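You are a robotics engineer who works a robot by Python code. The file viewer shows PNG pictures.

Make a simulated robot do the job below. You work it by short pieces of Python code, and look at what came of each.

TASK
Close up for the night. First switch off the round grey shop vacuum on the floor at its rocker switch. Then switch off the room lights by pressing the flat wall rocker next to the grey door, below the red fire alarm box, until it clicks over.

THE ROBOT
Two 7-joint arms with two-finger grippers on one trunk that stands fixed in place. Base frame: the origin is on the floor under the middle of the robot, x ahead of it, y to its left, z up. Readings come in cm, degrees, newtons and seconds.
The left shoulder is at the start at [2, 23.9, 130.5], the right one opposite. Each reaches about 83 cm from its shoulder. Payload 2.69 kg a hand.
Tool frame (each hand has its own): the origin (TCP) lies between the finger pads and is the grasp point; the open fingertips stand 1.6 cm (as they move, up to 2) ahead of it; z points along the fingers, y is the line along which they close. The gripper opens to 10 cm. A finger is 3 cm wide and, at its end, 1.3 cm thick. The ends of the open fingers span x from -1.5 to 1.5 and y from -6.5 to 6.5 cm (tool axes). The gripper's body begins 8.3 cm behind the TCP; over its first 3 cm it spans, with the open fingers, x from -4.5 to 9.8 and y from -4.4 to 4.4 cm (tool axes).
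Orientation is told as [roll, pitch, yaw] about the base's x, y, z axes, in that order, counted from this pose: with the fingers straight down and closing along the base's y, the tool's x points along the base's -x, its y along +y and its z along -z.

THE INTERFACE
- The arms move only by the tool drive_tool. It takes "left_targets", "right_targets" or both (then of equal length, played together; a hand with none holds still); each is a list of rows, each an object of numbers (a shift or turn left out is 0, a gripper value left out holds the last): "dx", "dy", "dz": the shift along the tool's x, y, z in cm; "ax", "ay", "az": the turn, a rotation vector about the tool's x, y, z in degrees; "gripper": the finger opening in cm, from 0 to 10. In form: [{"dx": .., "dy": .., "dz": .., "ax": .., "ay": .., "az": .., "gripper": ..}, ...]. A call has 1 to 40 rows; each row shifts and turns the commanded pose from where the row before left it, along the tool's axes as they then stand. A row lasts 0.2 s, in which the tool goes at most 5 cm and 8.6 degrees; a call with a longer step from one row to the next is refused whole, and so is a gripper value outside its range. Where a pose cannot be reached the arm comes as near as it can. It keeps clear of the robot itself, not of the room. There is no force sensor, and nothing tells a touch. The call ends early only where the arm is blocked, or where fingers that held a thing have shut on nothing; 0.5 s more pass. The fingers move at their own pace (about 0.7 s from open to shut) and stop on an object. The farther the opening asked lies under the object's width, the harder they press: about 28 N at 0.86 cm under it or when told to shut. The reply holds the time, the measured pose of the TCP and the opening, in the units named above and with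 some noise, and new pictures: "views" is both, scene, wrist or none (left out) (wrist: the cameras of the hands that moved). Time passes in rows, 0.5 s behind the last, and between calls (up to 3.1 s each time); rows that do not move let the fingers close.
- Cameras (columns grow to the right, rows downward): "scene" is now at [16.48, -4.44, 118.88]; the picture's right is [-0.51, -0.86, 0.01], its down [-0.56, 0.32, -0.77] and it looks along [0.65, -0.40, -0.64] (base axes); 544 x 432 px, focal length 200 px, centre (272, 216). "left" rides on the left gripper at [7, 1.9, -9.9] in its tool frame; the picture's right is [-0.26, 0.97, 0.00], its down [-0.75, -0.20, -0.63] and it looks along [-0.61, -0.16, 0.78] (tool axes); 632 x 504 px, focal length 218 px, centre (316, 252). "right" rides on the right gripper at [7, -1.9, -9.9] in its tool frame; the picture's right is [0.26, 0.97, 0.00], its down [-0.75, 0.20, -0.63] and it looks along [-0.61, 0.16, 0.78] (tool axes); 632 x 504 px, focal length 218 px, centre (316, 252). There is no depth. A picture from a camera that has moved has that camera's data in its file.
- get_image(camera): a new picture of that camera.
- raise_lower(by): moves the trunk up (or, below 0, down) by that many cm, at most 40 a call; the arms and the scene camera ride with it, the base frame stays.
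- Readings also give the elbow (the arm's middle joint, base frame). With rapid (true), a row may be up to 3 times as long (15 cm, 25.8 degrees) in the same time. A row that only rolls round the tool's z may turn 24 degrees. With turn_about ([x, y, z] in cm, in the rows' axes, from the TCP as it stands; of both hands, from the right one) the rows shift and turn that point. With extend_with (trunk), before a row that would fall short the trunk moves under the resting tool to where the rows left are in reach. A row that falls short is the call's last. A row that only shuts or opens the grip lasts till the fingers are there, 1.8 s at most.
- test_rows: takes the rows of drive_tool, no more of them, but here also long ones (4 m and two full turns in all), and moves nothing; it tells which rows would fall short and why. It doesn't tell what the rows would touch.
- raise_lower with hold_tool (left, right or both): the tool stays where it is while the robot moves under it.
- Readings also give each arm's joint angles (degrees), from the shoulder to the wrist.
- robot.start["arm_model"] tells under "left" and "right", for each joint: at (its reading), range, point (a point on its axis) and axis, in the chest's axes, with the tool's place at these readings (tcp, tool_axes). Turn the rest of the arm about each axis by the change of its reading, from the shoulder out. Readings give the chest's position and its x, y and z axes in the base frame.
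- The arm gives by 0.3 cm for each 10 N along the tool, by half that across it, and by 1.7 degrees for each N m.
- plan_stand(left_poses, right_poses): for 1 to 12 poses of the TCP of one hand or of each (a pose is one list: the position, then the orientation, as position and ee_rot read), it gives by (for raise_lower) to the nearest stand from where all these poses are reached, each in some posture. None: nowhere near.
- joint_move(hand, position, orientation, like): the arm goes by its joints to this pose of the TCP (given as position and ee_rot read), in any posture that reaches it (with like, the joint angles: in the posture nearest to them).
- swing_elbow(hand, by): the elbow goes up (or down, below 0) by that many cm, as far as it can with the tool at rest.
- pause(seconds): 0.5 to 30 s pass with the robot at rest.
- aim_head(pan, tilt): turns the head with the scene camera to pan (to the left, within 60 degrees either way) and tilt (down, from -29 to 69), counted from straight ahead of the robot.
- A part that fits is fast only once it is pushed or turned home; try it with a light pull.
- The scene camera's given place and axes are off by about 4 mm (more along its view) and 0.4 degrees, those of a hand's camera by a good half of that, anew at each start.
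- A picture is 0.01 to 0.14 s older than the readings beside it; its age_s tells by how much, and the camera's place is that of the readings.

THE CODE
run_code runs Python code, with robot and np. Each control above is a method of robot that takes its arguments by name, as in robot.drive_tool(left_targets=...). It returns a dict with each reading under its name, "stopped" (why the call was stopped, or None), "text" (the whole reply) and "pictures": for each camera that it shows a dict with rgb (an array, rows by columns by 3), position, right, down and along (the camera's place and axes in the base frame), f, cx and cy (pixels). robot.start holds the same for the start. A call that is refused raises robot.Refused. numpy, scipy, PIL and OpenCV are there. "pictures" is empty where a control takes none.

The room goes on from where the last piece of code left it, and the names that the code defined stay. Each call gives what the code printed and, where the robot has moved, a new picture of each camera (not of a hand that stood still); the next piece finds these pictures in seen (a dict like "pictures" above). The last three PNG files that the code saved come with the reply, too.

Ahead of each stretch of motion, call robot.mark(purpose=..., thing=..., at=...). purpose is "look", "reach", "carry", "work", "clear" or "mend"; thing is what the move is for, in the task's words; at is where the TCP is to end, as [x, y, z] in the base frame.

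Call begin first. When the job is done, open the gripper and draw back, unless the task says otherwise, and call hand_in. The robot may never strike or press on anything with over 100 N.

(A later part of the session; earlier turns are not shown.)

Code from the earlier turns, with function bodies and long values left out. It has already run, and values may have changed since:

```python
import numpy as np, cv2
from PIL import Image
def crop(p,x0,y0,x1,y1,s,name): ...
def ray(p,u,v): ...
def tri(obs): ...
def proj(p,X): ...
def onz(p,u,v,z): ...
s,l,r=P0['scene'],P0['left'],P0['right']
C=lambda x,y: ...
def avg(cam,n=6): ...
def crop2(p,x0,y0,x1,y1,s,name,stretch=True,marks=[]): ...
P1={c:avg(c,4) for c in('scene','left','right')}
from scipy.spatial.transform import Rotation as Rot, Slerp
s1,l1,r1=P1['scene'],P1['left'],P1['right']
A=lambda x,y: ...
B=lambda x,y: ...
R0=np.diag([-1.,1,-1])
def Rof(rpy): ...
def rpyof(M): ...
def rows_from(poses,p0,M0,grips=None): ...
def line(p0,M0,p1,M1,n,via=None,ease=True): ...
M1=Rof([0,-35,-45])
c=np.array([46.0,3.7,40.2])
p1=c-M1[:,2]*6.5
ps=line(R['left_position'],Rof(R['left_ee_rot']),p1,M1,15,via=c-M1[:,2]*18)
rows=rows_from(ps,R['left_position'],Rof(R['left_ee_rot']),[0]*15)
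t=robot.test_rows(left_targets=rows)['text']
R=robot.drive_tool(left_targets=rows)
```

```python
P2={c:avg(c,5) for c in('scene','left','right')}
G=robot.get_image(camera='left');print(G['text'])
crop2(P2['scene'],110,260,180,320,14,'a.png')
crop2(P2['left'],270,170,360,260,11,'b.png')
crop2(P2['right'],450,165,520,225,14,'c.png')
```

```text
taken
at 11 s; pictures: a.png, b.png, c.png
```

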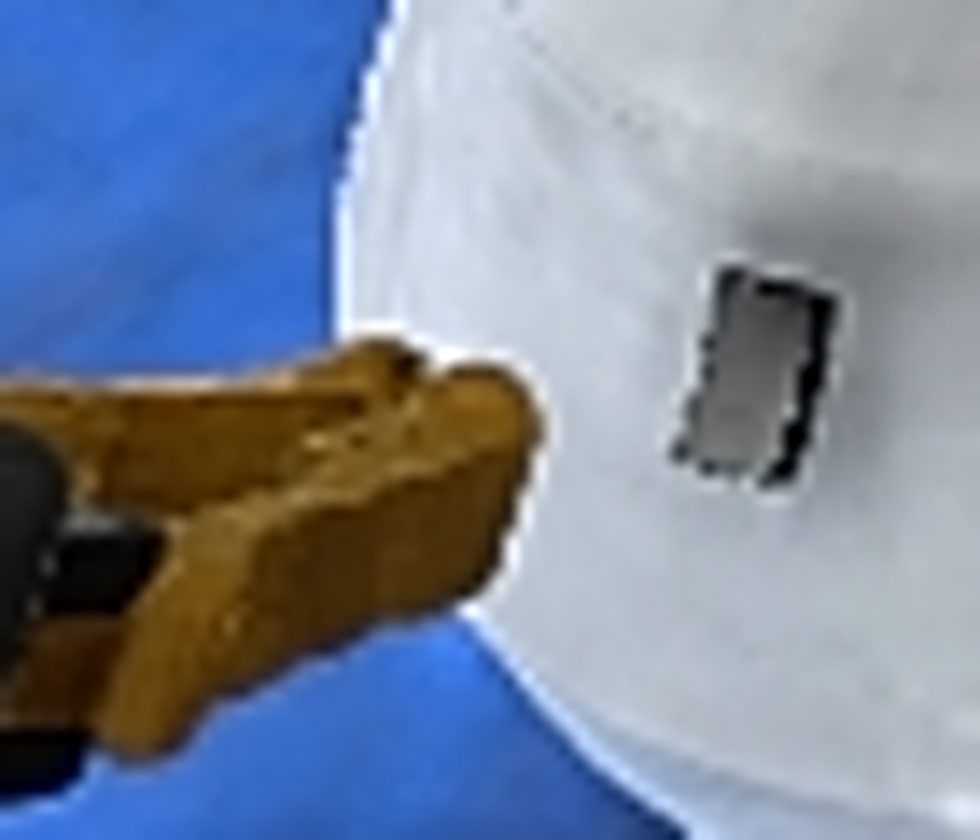

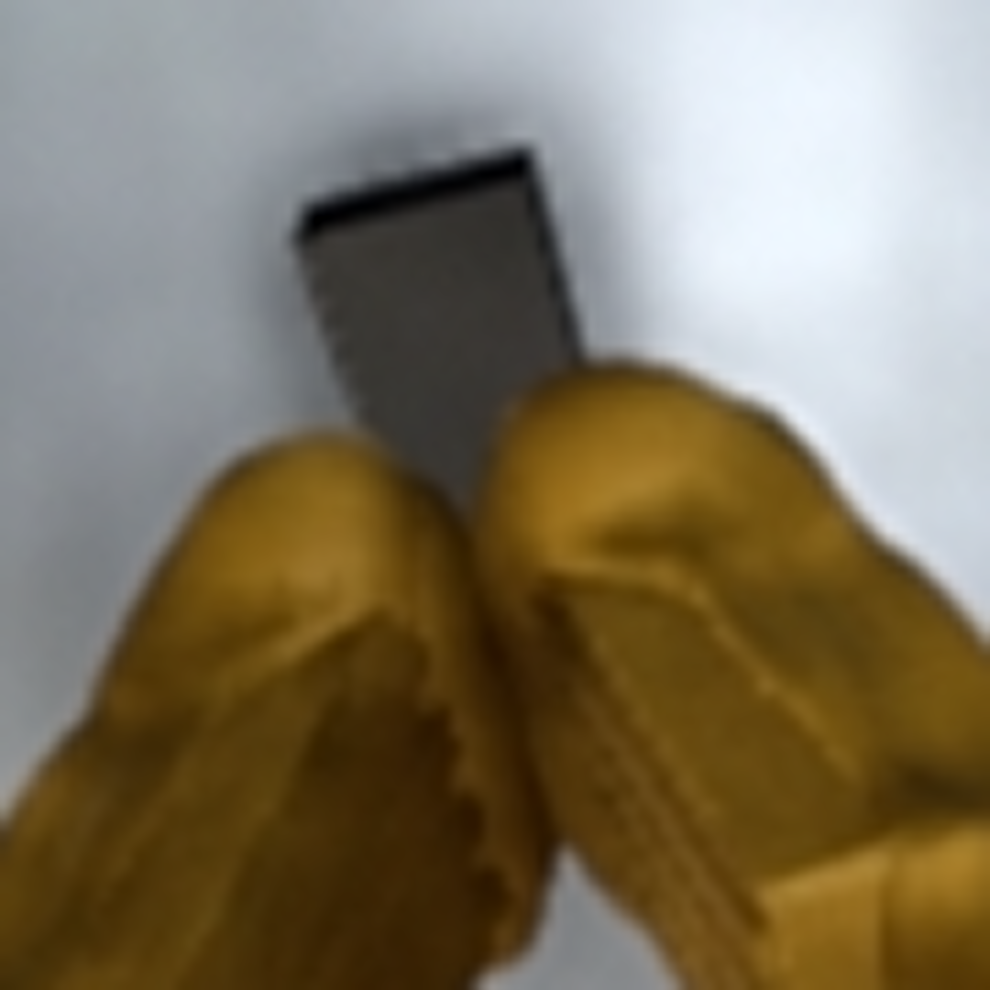

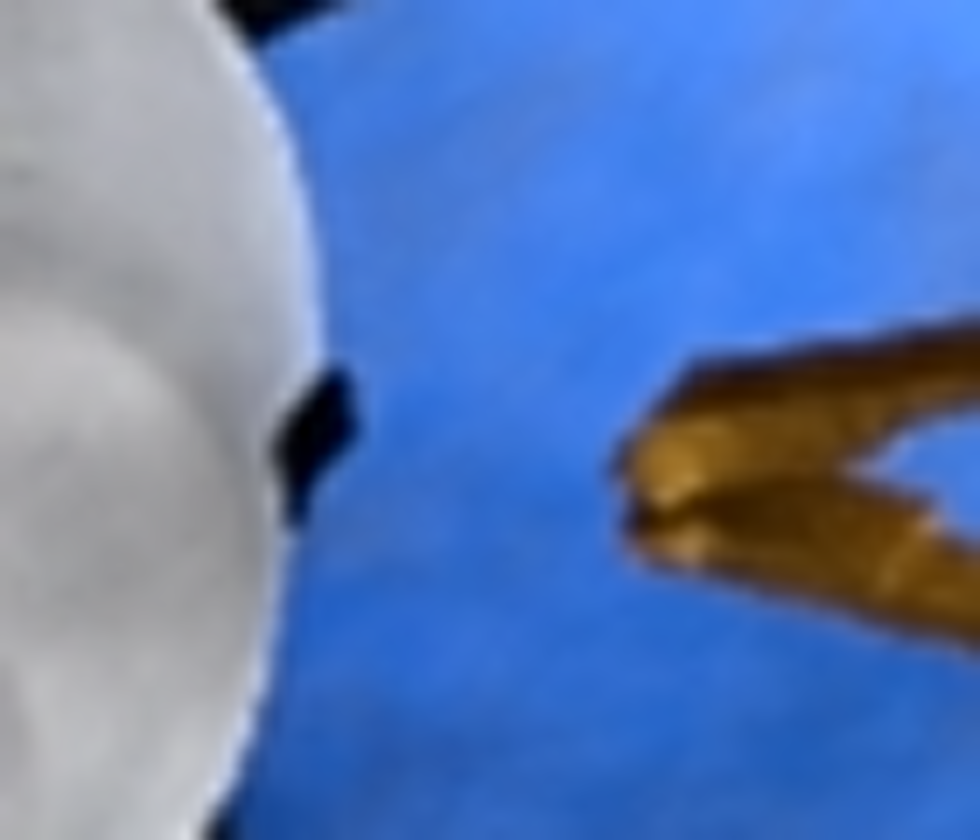

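```python
s2,l2,r2=P2['scene'],P2['left'],P2['right']
for p in (s2,l2,r2):print(p['position'],p['along'])
A=lambda x,y:(s2,110+x/14,260+y/14)
B=lambda x,y:(l2,270+x/11,170+y/11)
C=lambda x,y:(r2,450+x/14,165+y/14)
D=lambda x,y:(l1,317+x/20,106+y/20)
print('outR top',tri([B(300,242),D(415,272),A(762,478)]))
print('outL top',tri([B(530,175),D(533,352),A(675,455)]))
print('outR base',tri([B(305,207),A(790,487),C(345,368)]))
crop2(s1,125,195,275,365,6,'a.png')
crop2(l1,240,85,380,230,7,'b.png')
crop2(l2,185,40,470,330,4,'c.png')
```

```text
[15.79 -4.43 78.95] [ 0.6548 -0.397  -0.6432]
[37.   15.93 49.42] [ 0.5563 -0.7816 -0.2823]
[ 32.25 -46.34  97.69] [ 0.6084  0.1658 -0.7761]
outR top (array([45.2 ,  3.3 , 39.92]), [0.06, 0.13, 0.13])
outL top (array([46.41,  4.45, 39.78]), [0.04, 0.08, 0.09])
outR base (array([45.17,  3.29, 39.64]), [0.05, 0.17, 0.14])
at 11 s; pictures: a.png, b.png, c.png
```

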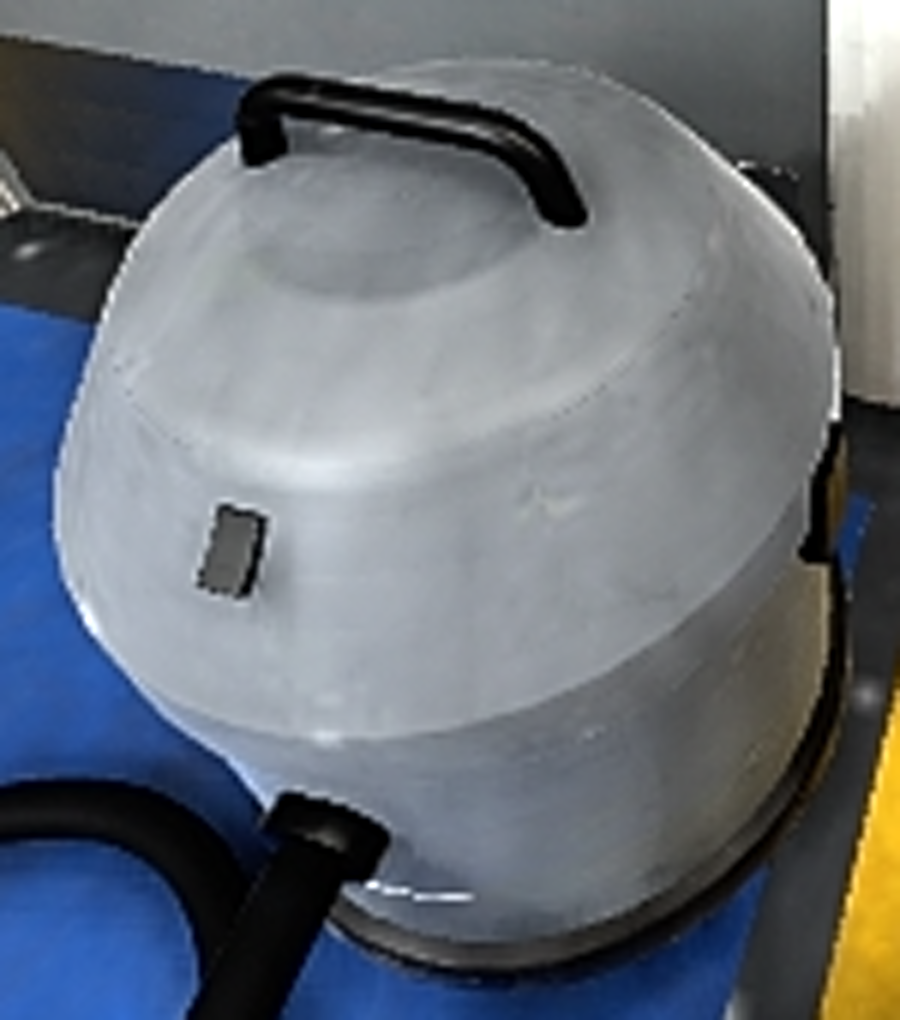

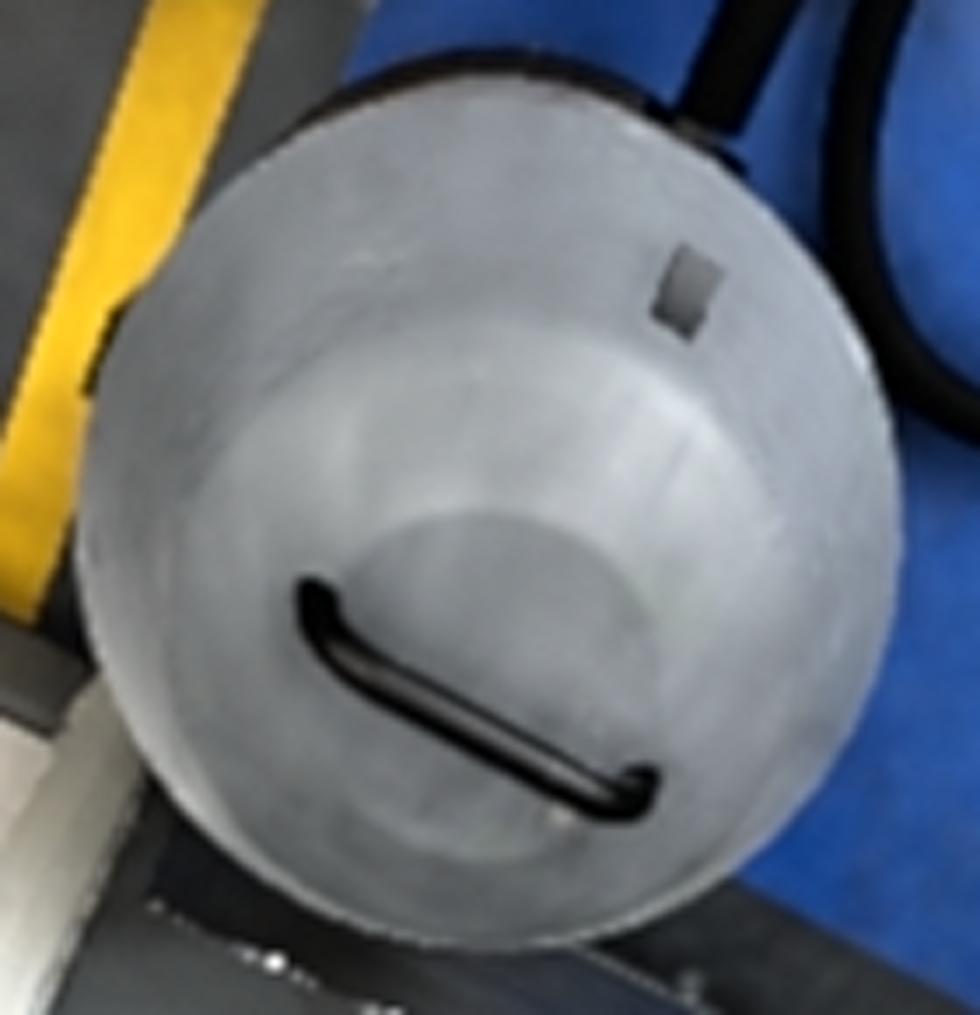

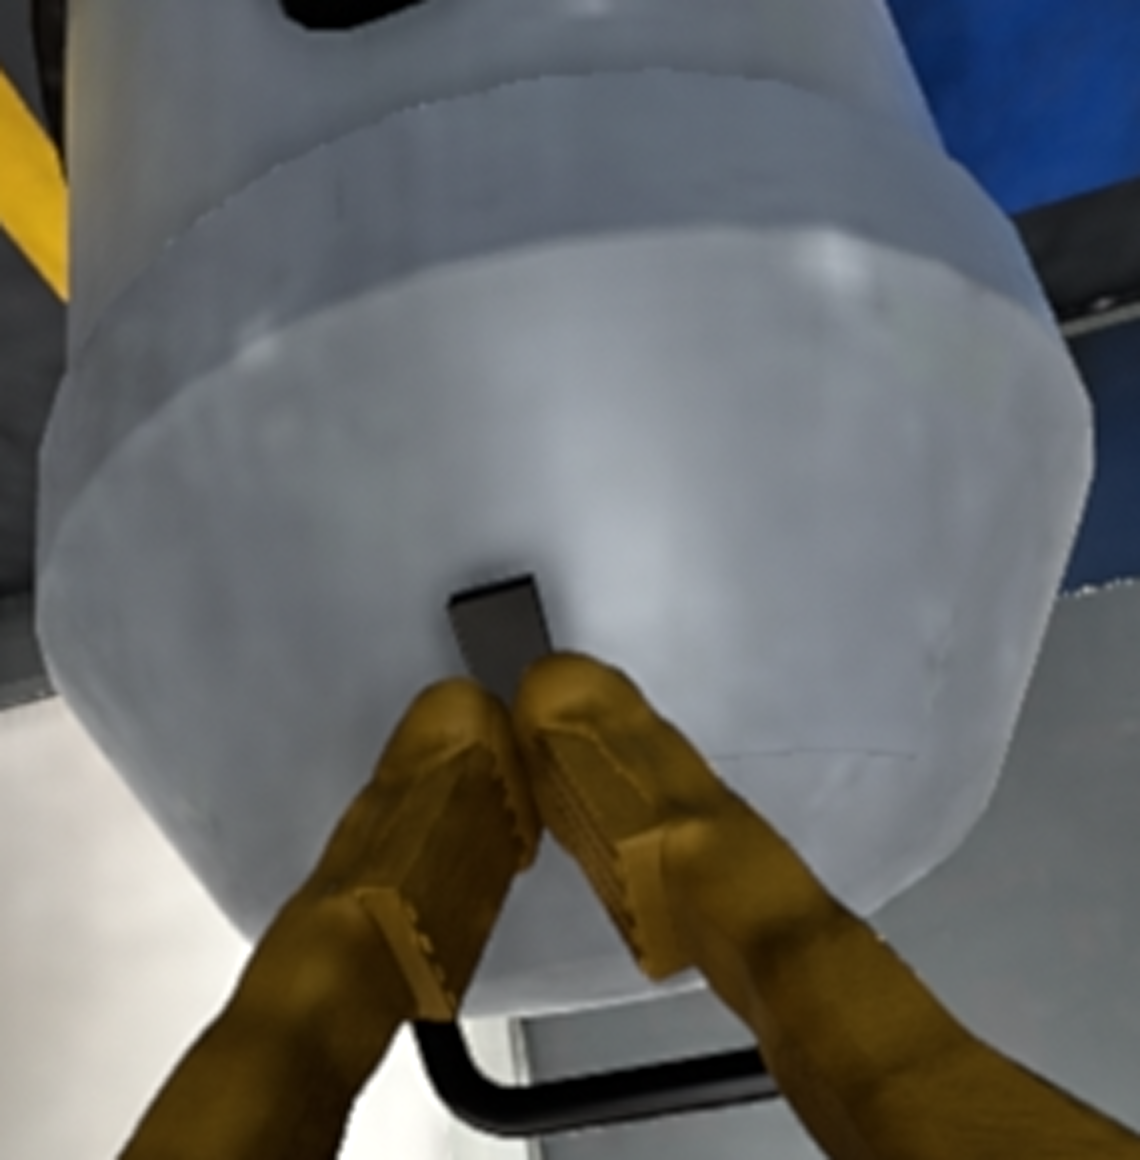

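```python
from scipy.optimize import least_squares
a_=lambda x,y:(s1,125+x/6,195+y/6);b_=lambda x,y:(l1,240+x/7,85+y/7);c_=lambda x,y:(l2,185+x/4,40+y/4)
rim=[a_(*q) for q in[(100,635),(200,712),(325,738),(500,705),(650,635),(770,515),(56,510)]]+[b_(*q) for q in[(500,72),(650,118),(800,245),(900,470),(880,700),(250,875),(80,570),(140,300),(300,135)]]+[c_(*q) for q in[(260,345),(480,255),(700,225),(830,230),(1000,295),(100,470)]]
sh=[a_(*q) for q in[(120,400),(200,455),(320,482),(450,458),(560,412),(660,330)]]+[b_(*q) for q in[(500,315),(680,385),(780,530),(300,375),(200,490)]]+[c_(*q) for q in[(800,750),(915,757),(722,757)]]
def f(x):
    e=[]
    for L,(Rr,z) in((rim,x[2:4]),(sh,x[4:6])):
        for p,u,v in L:
            o,d=ray(p,u,v);X=o+d*(z-o[2])/d[2];e.append(np.linalg.norm(X[:2]-x[:2])-Rr)
    return e
o=least_squares(f,[56,-7,17,34,11,42]);print(o.x,np.round(o.fun,2))
cx,cy,Ra,za,Rb,zb=o.x
sl=np.arctan2(zb-za,Ra-Rb);print('slope',np.degrees(sl))
er=np.array([46.55-cx,3.15-cy,0]);er/=np.linalg.norm(er);print(er)
U=er*np.cos(sl)-np.array([0,0,np.sin(sl)]);N=er*np.sin(sl)+np.array([0,0,np.cos(sl)]);Wv=np.cross(N,U)
O=np.array([cx,cy,zb])+er*Rb
F=np.array([U,Wv,N])
print(F)
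for k,X in {'inL':[48.01,2.91,41.46],'inR':[46.83,1.62,41.15],'outR':[45.2,3.3,39.92],'outL':[46.41,4.45,39.78]}.items():print(k,(F@(np.array(X)-O)).round(2))
```

```text
[56.73021577 -6.84761175 17.51461932 34.35954618 12.15634577 42.7776767 ] [-0.16  0.04  0.07 -0.29 -0.29 -0.57 -0.31  0.58  0.2  -0.24 -0.29  0.18
  0.4   0.02 -0.18  0.1   0.17  0.21  0.13  0.13 -0.11  0.22  0.47  0.32
  0.46  0.16  0.07 -0.09 -0.18 -0.32 -0.5  -0.15  0.01 -0.01 -0.18 -0.07]
slope 57.52260051064033
[-0.7134767   0.70067896  0.        ]
[[-3.83113361e-01  3.76241400e-01 -8.43603320e-01]
 [-7.00678960e-01 -7.13476696e-01  2.77555756e-17]
 [-6.01891309e-01  5.91095096e-01  5.36966888e-01]]
inL [ 1.6  -0.85  0.05]
inR [ 1.82  0.9  -0.17]
outR [4.12 0.84 1.15]
outL [ 4.21 -0.83  1.02]
at 11 s; pictures: none, as the robot has not moved
```

```python
A1=lambda x,y:(s1,143+x/20,267+y/20)
for k,o_ in {'inR top':[A1(490,295),D(355,455)],'inL top':[A1(375,268),D(460,510)],'outR top':[A1(428,540),B(300,242),D(420,280)],'outL top':[A1(305,505),B(525,175),D(533,352)]}.items():
    X,e=tri(o_);print(k,X,e,(F@(X-O)).round(2))
def loc(u,w,n):return O+F.T@np.array([u,w,n])
def draw(p,x0,y0,x1,y1,s,name,polys):
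    crop2(p,x0,y0,x1,y1,s,name);a=np.array(Image.open(name))
    for P_,col in polys:
        q=np.array([(proj(p,X)-[x0,y0])*s for X in P_]).round().astype(np.int32);cv2.polylines(a,[q],True,col,1)
        cv2.circle(a,tuple(map(int,q[0])),5,col,1)
    Image.fromarray(a).save(name)
base=[loc(4.4,.88,0),loc(4.4,-.88,0),loc(1.65,-.88,0),loc(1.65,.88,0)]
top=[loc(4.15,.8,1.05),loc(4.15,-.8,1.05),loc(1.75,-.8,.5),loc(1.75,.8,.5)]
pl=[(base,(255,0,0)),(top,(0,255,0))]
draw(r1,458,182,488,212,30,'a.png',pl);draw(s1,148,272,178,302,30,'b.png',pl);draw(r,405,140,435,170,30,'c.png',pl)
```

```text
inR top [46.71  2.1  41.34] [0.04, 0.04] [1.89 0.64 0.29]
inL top [47.62  3.13 41.37] [0.02, 0.02] [ 1.9  -0.74  0.37]
outR top [45.25  3.3  39.91] [0.12, 0.1, 0.14] [4.11 0.8  1.11]
outL top [46.41  4.43 39.79] [0.06, 0.05, 0.07] [ 4.19 -0.82  1.02]
at 11 s; pictures: a.png, b.png, c.png
```

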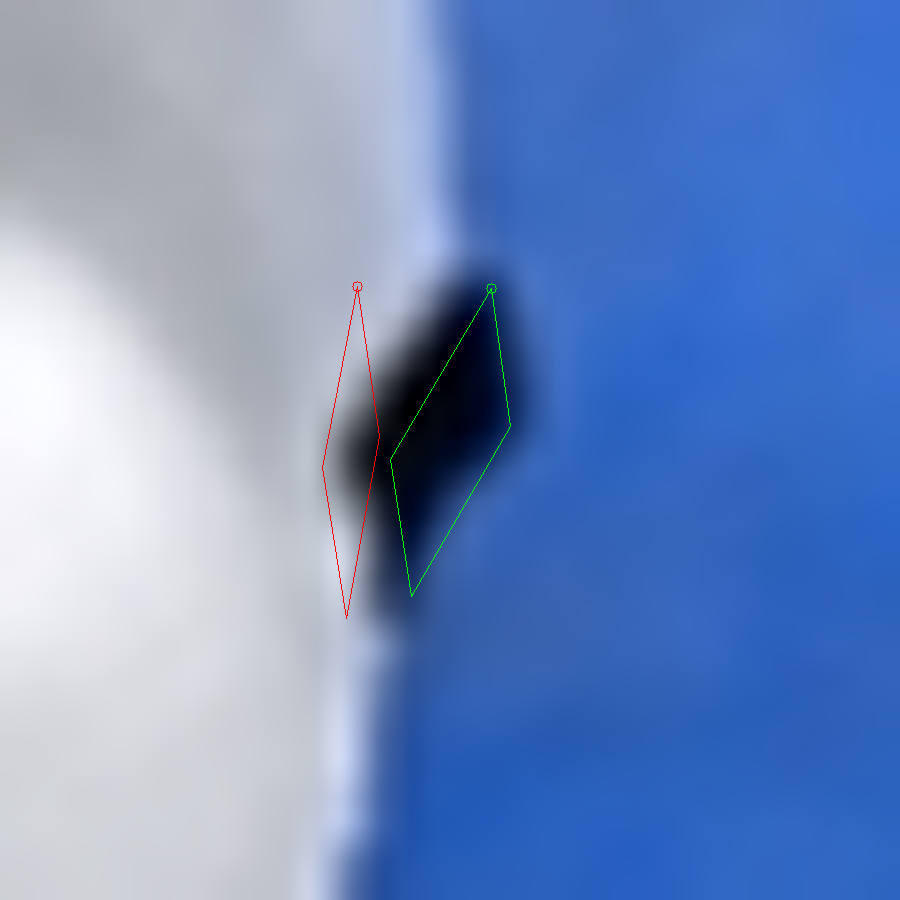

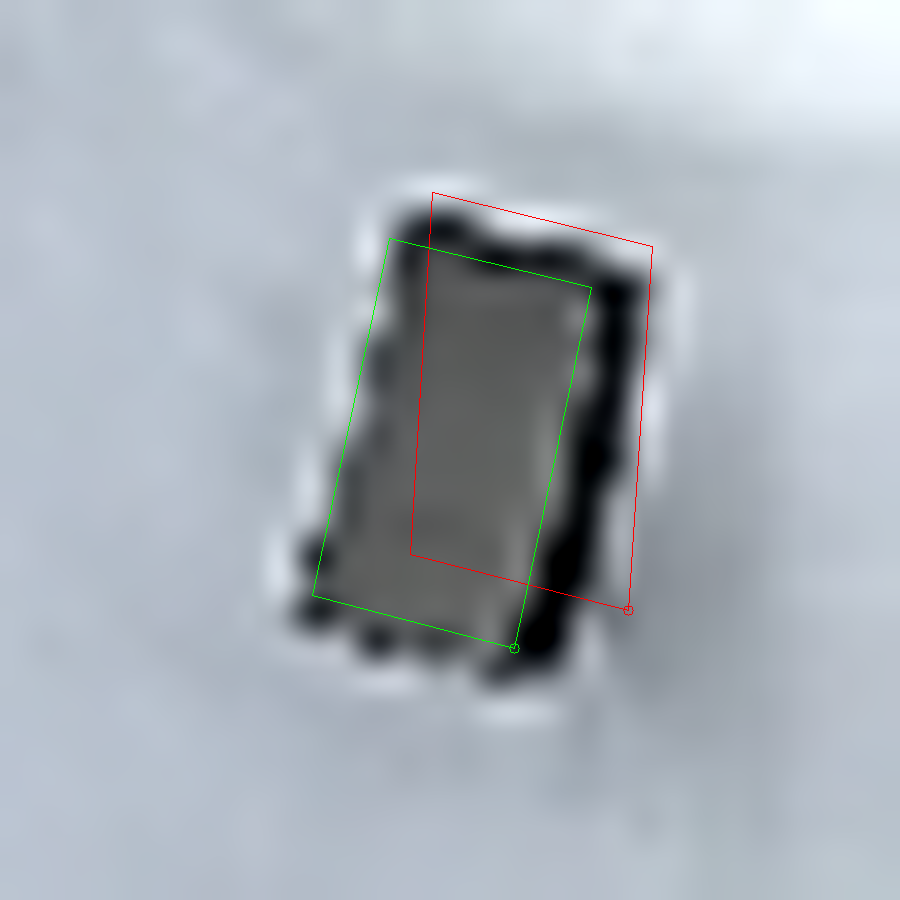

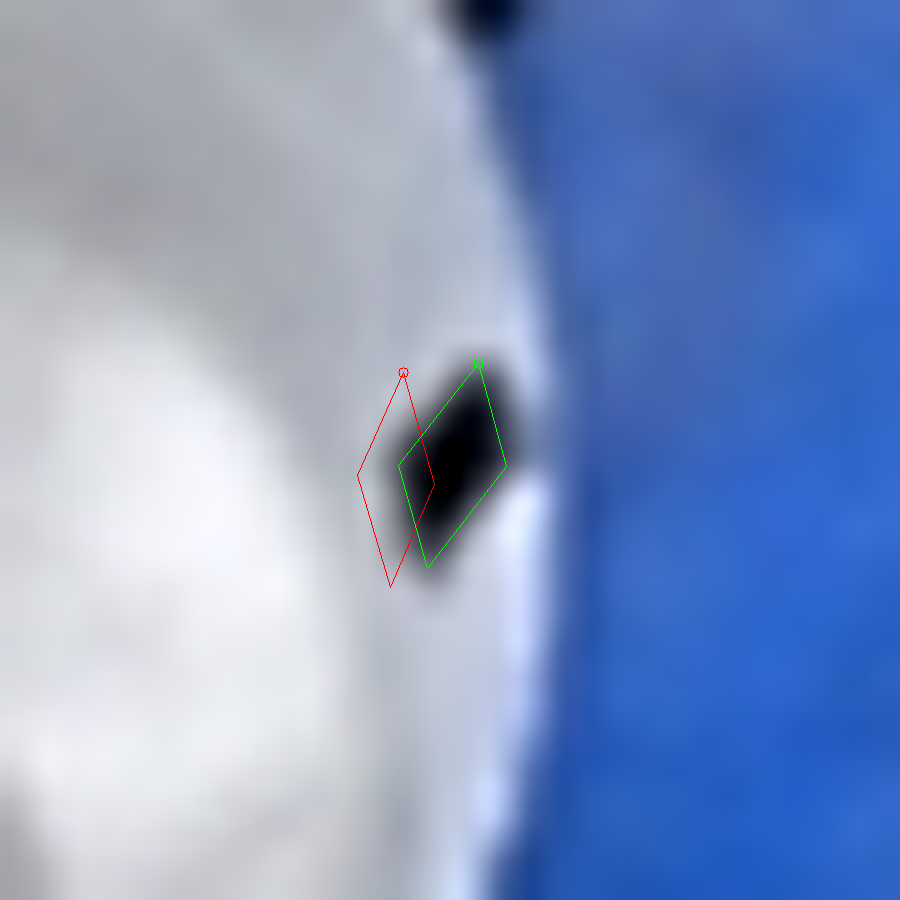

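```python
pm=np.array(R['left_position']);Mm=Rof(R['left_ee_rot'])
print(l2['position']-Mm@[7,1.9,-9.9],pm)
def sph(p,X,rad):
    o=p['position'];d=(X-o)/np.linalg.norm(X-o);e1=np.cross(d,[0,0,1]);e1/=np.linalg.norm(e1);e2=np.cross(d,e1)
    return [X+rad*(np.cos(t)*e1+np.sin(t)*e2) for t in np.linspace(0,6.283,40)]
def tips(p,pm,Mm,xs=0.85,ys=0.68,zs=1.3,rad=0.62):
    return [(sph(p,pm+Mm@[a*xs,b*ys,zs],rad),(255,0,0) if a<0 else (0,255,255)) for a in(-1,1) for b in(-1,1)]
top=[loc(4.15,.8,1.07),loc(4.15,-.8,1.07),loc(1.8,-.8,.35),loc(1.8,.8,.35)];pl=[(top,(0,255,0))]
draw(s2,110,260,180,320,14,'a.png',tips(s2,pm,Mm)+pl)
draw(l2,270,170,360,270,10,'b.png',tips(l2,pm,Mm)+pl)
draw(r2,450,165,520,225,14,'c.png',tips(r2,pm,Mm)+pl)
```

```text
[43.79560723  6.54519511 45.37461256] [43.74  6.58 45.3 ]
at 11 s; pictures: a.png, b.png, c.png
```

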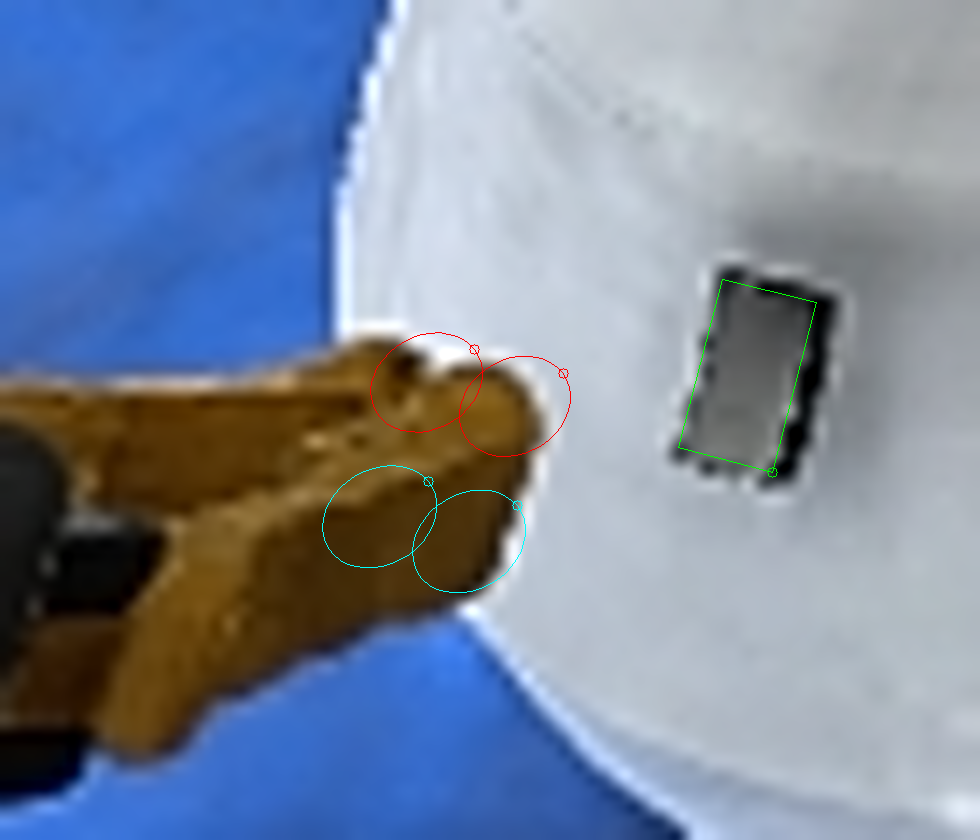

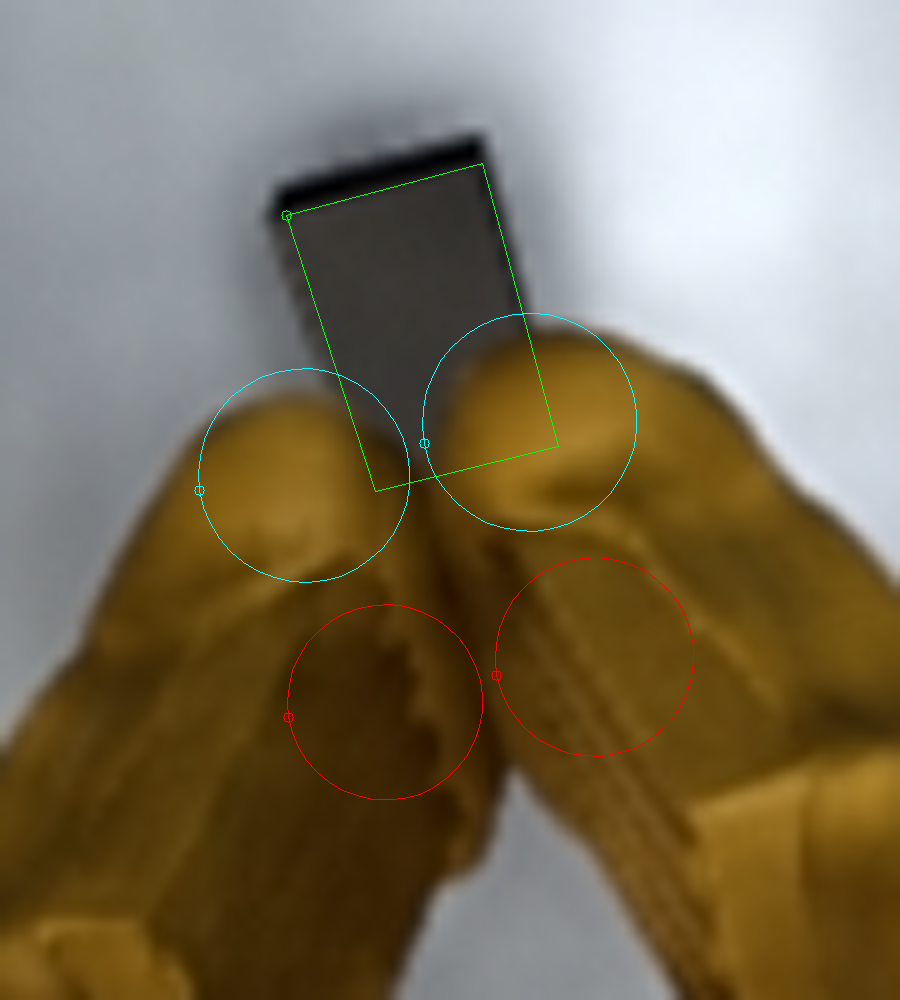

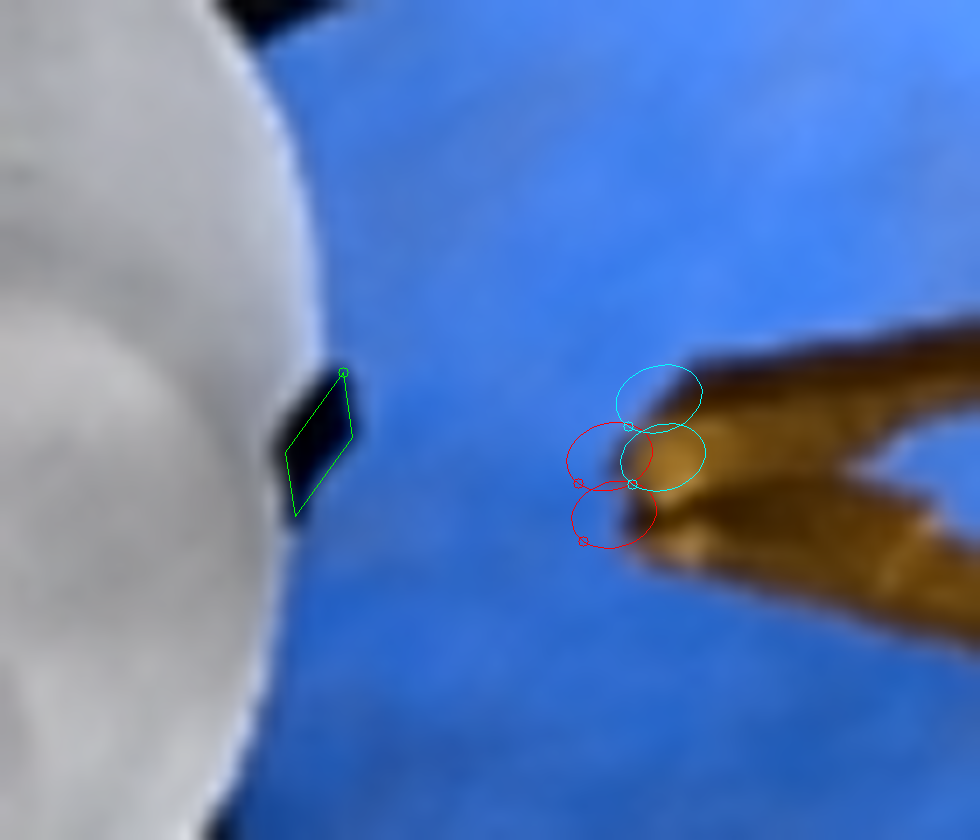

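```python
kw=dict(xs=0.92,ys=0.68,zs=0.8,rad=0.56)
draw(s2,110,260,180,320,14,'a.png',tips(s2,pm,Mm,**kw)+pl)
draw(l2,270,170,360,270,10,'b.png',tips(l2,pm,Mm,**kw)+pl)
draw(r2,450,165,520,225,14,'c.png',tips(r2,pm,Mm,**kw)+pl)
print(F@(pm+Mm@[-.92,0,.8]-O),F@(pm+Mm@[.92,0,.8]-O))
```

```text
[ 0.82424639 -0.47292399  5.76645453] [ 2.52754088 -0.48651336  6.46230164]
at 11 s; pictures: a.png, b.png, c.png
```

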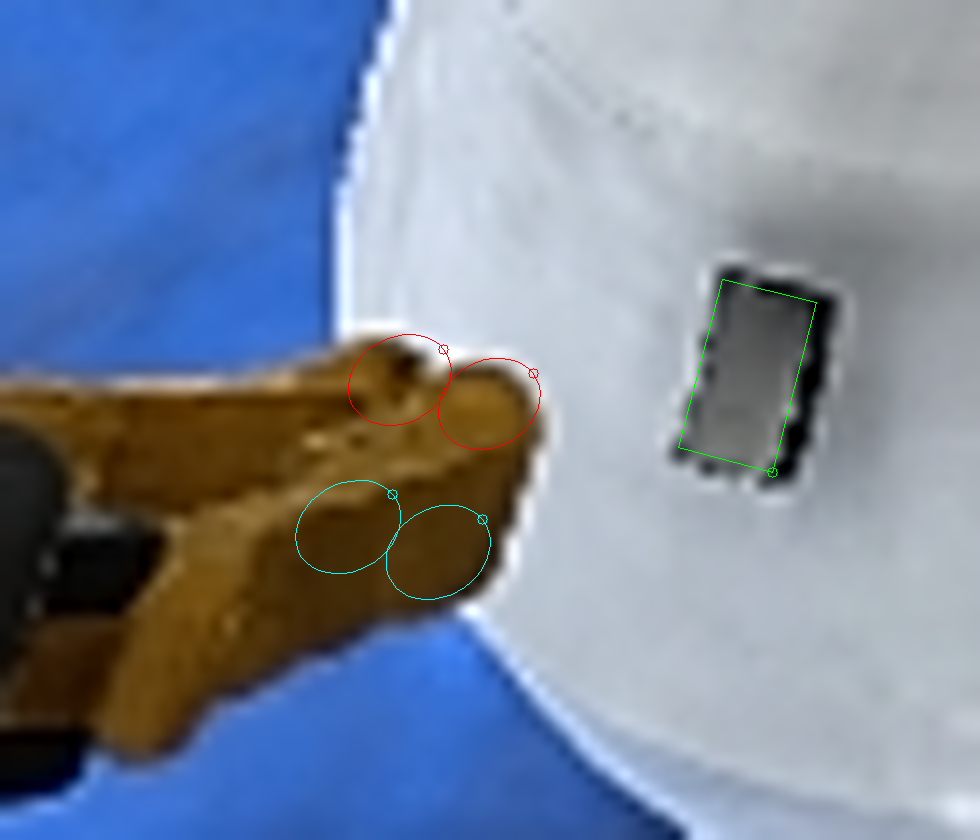

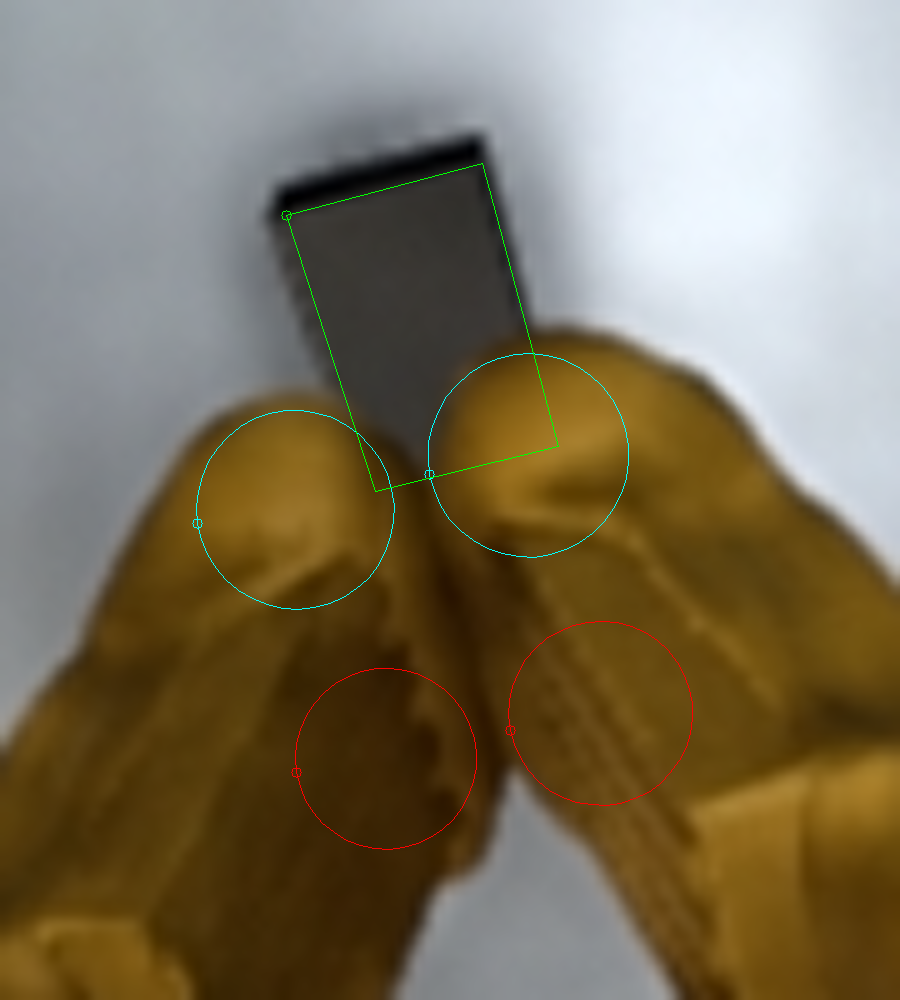

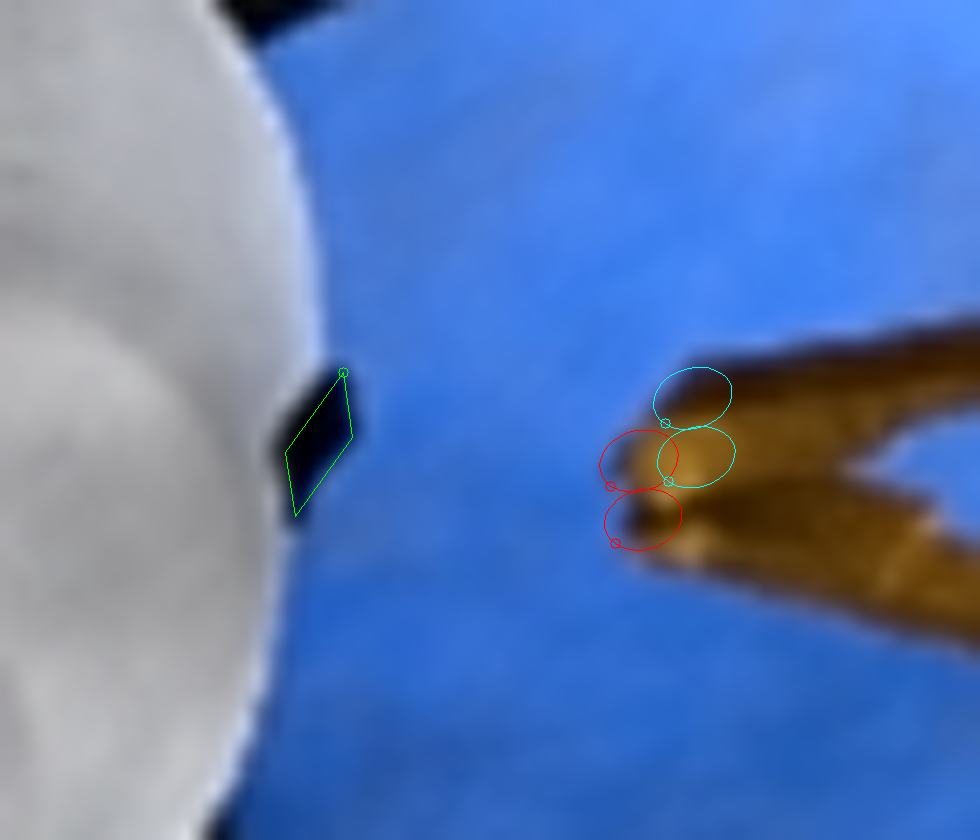

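```python
tipT=np.array([-.85,0,.8])
pm=np.array([43.77,6.56,45.34])
p1=loc(3.75,0,2.15)-Mm@tipT
ps=line(pm,Mm,p1,Mm,5,via=loc(3.2,0,3.6)-Mm@tipT)
robot.mark(purpose="reach",thing="shop vacuum's rocker switch",at=p1.tolist())
R=robot.drive_tool(left_targets=rows_from(ps,pm,Mm));print(R['left_position'],R['left_ee_rot'],p1,R['stopped'])
def look3():
    P={c:avg(c,3) for c in('scene','left','right')}
    draw(P['scene'],125,260,195,320,14,'a.png',pl)
    crop2(P['left'],265,185,375,295,9,'b.png')
    draw(P['right'],450,165,520,225,14,'c.png',pl)
    print('tip local',F@(np.array(R['left_position'])+Rof(R['left_ee_rot'])@tipT-O))
    return P
P3=look3()
```

```text
[44.32, 5.05, 41.05] [0.4, -35.3, -45.0] [44.50484611  5.1653041  40.93035824] None
tip local [3.67650465 0.21178457 2.25734524]
at 13 s; pictures: scene, left, a.png, b.png, c.png
```

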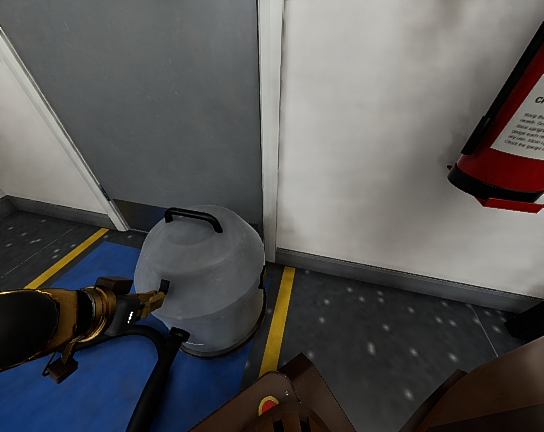

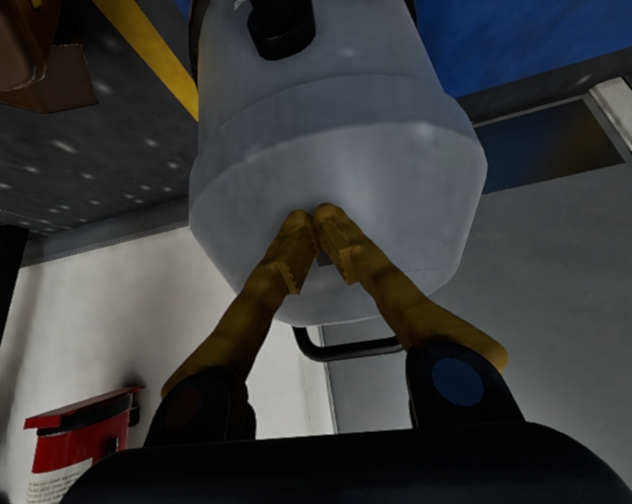

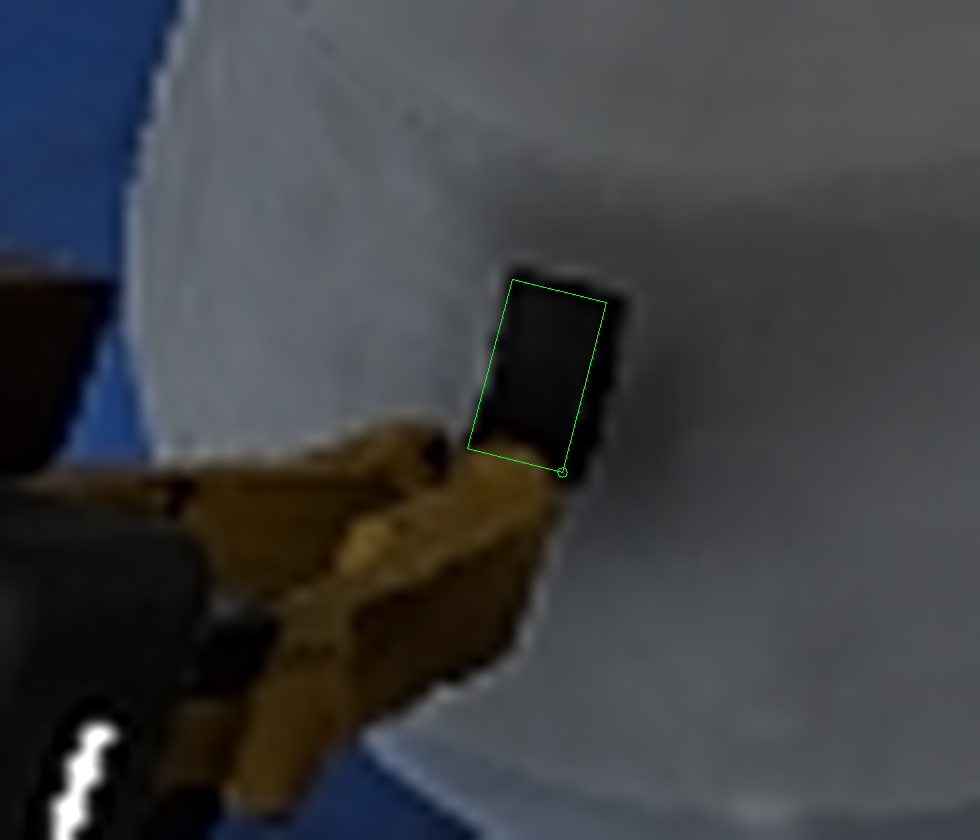

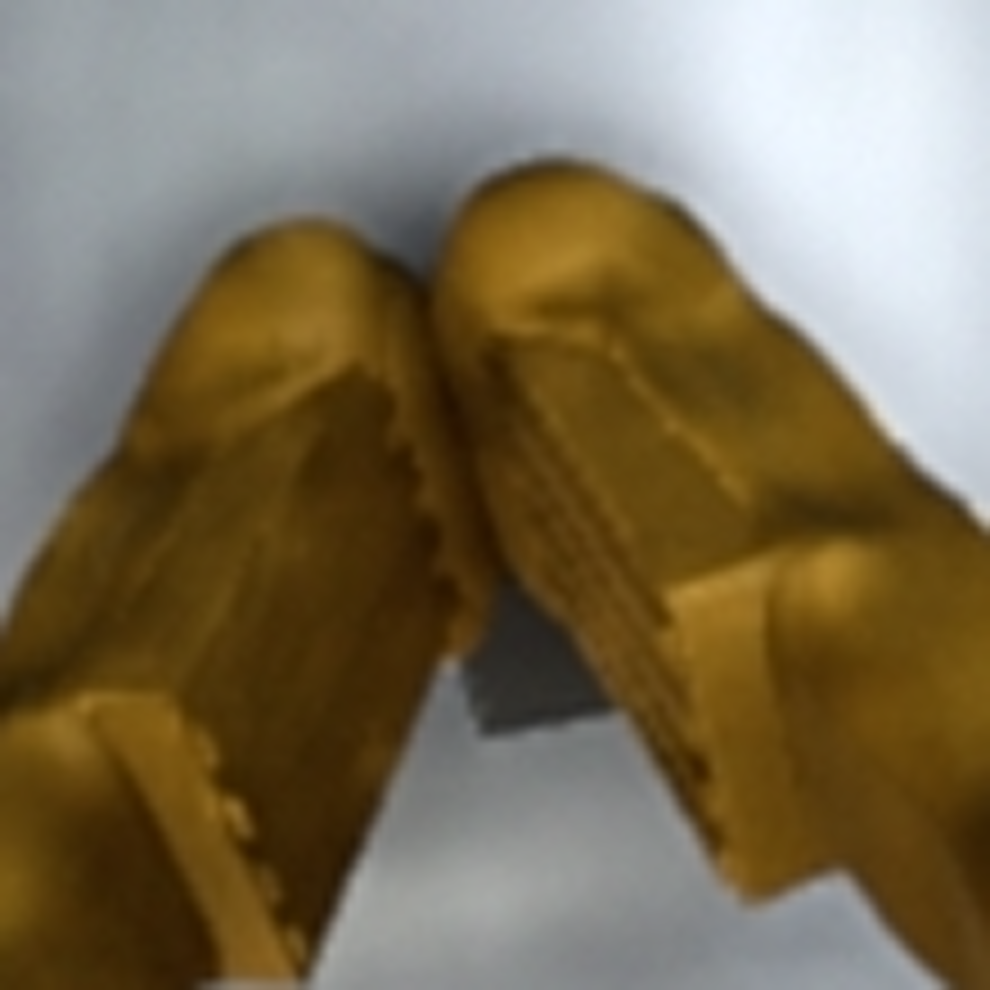

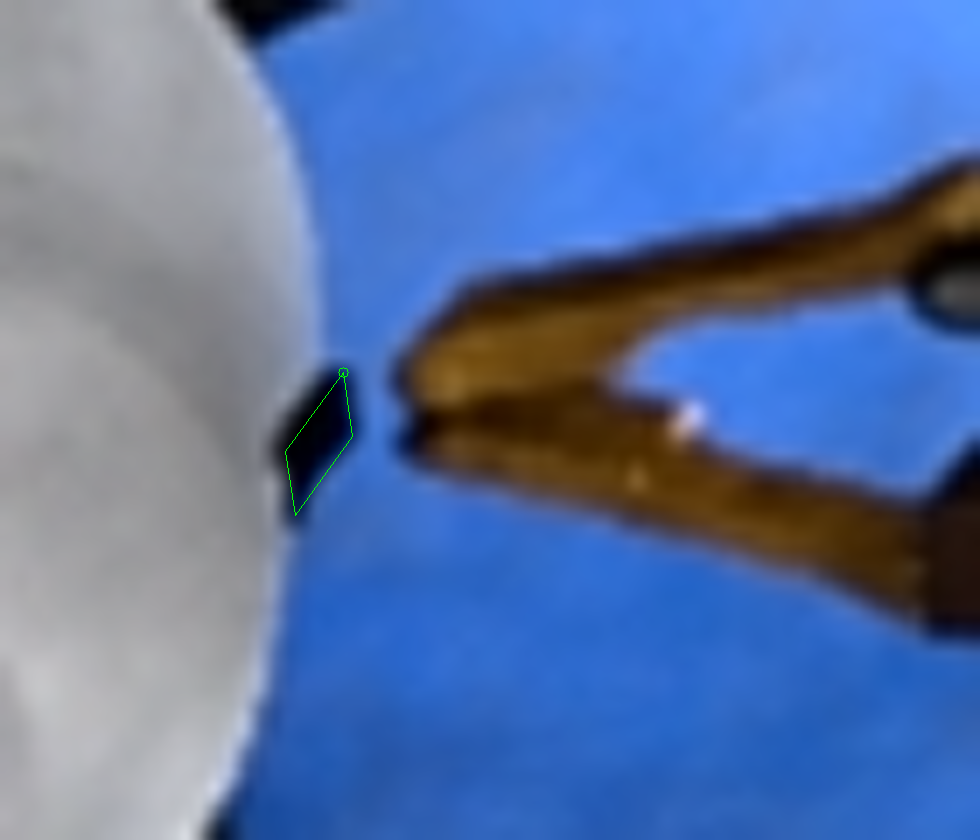

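```python
pm=np.array(R['left_position']);p1=pm+F.T@np.array([0.1,-0.1,-1.5])
robot.mark(purpose="work",thing="shop vacuum's rocker switch",at=p1.tolist())
R=robot.drive_tool(left_targets=rows_from(line(pm,Mm,p1,Mm,5,ease=False),pm,Mm));print(R['left_position'],R['left_ee_rot'],p1,R['stopped'])
P4=look3()
```

```text
[44.66, 4.68, 40.71] [0.1, -35.3, -44.9] [45.25459352  4.27232916 40.16018934] None
tip local [3.69388163 0.23971122 1.65143146]
at 14 s; pictures: scene, left, a.png, b.png, c.png
```

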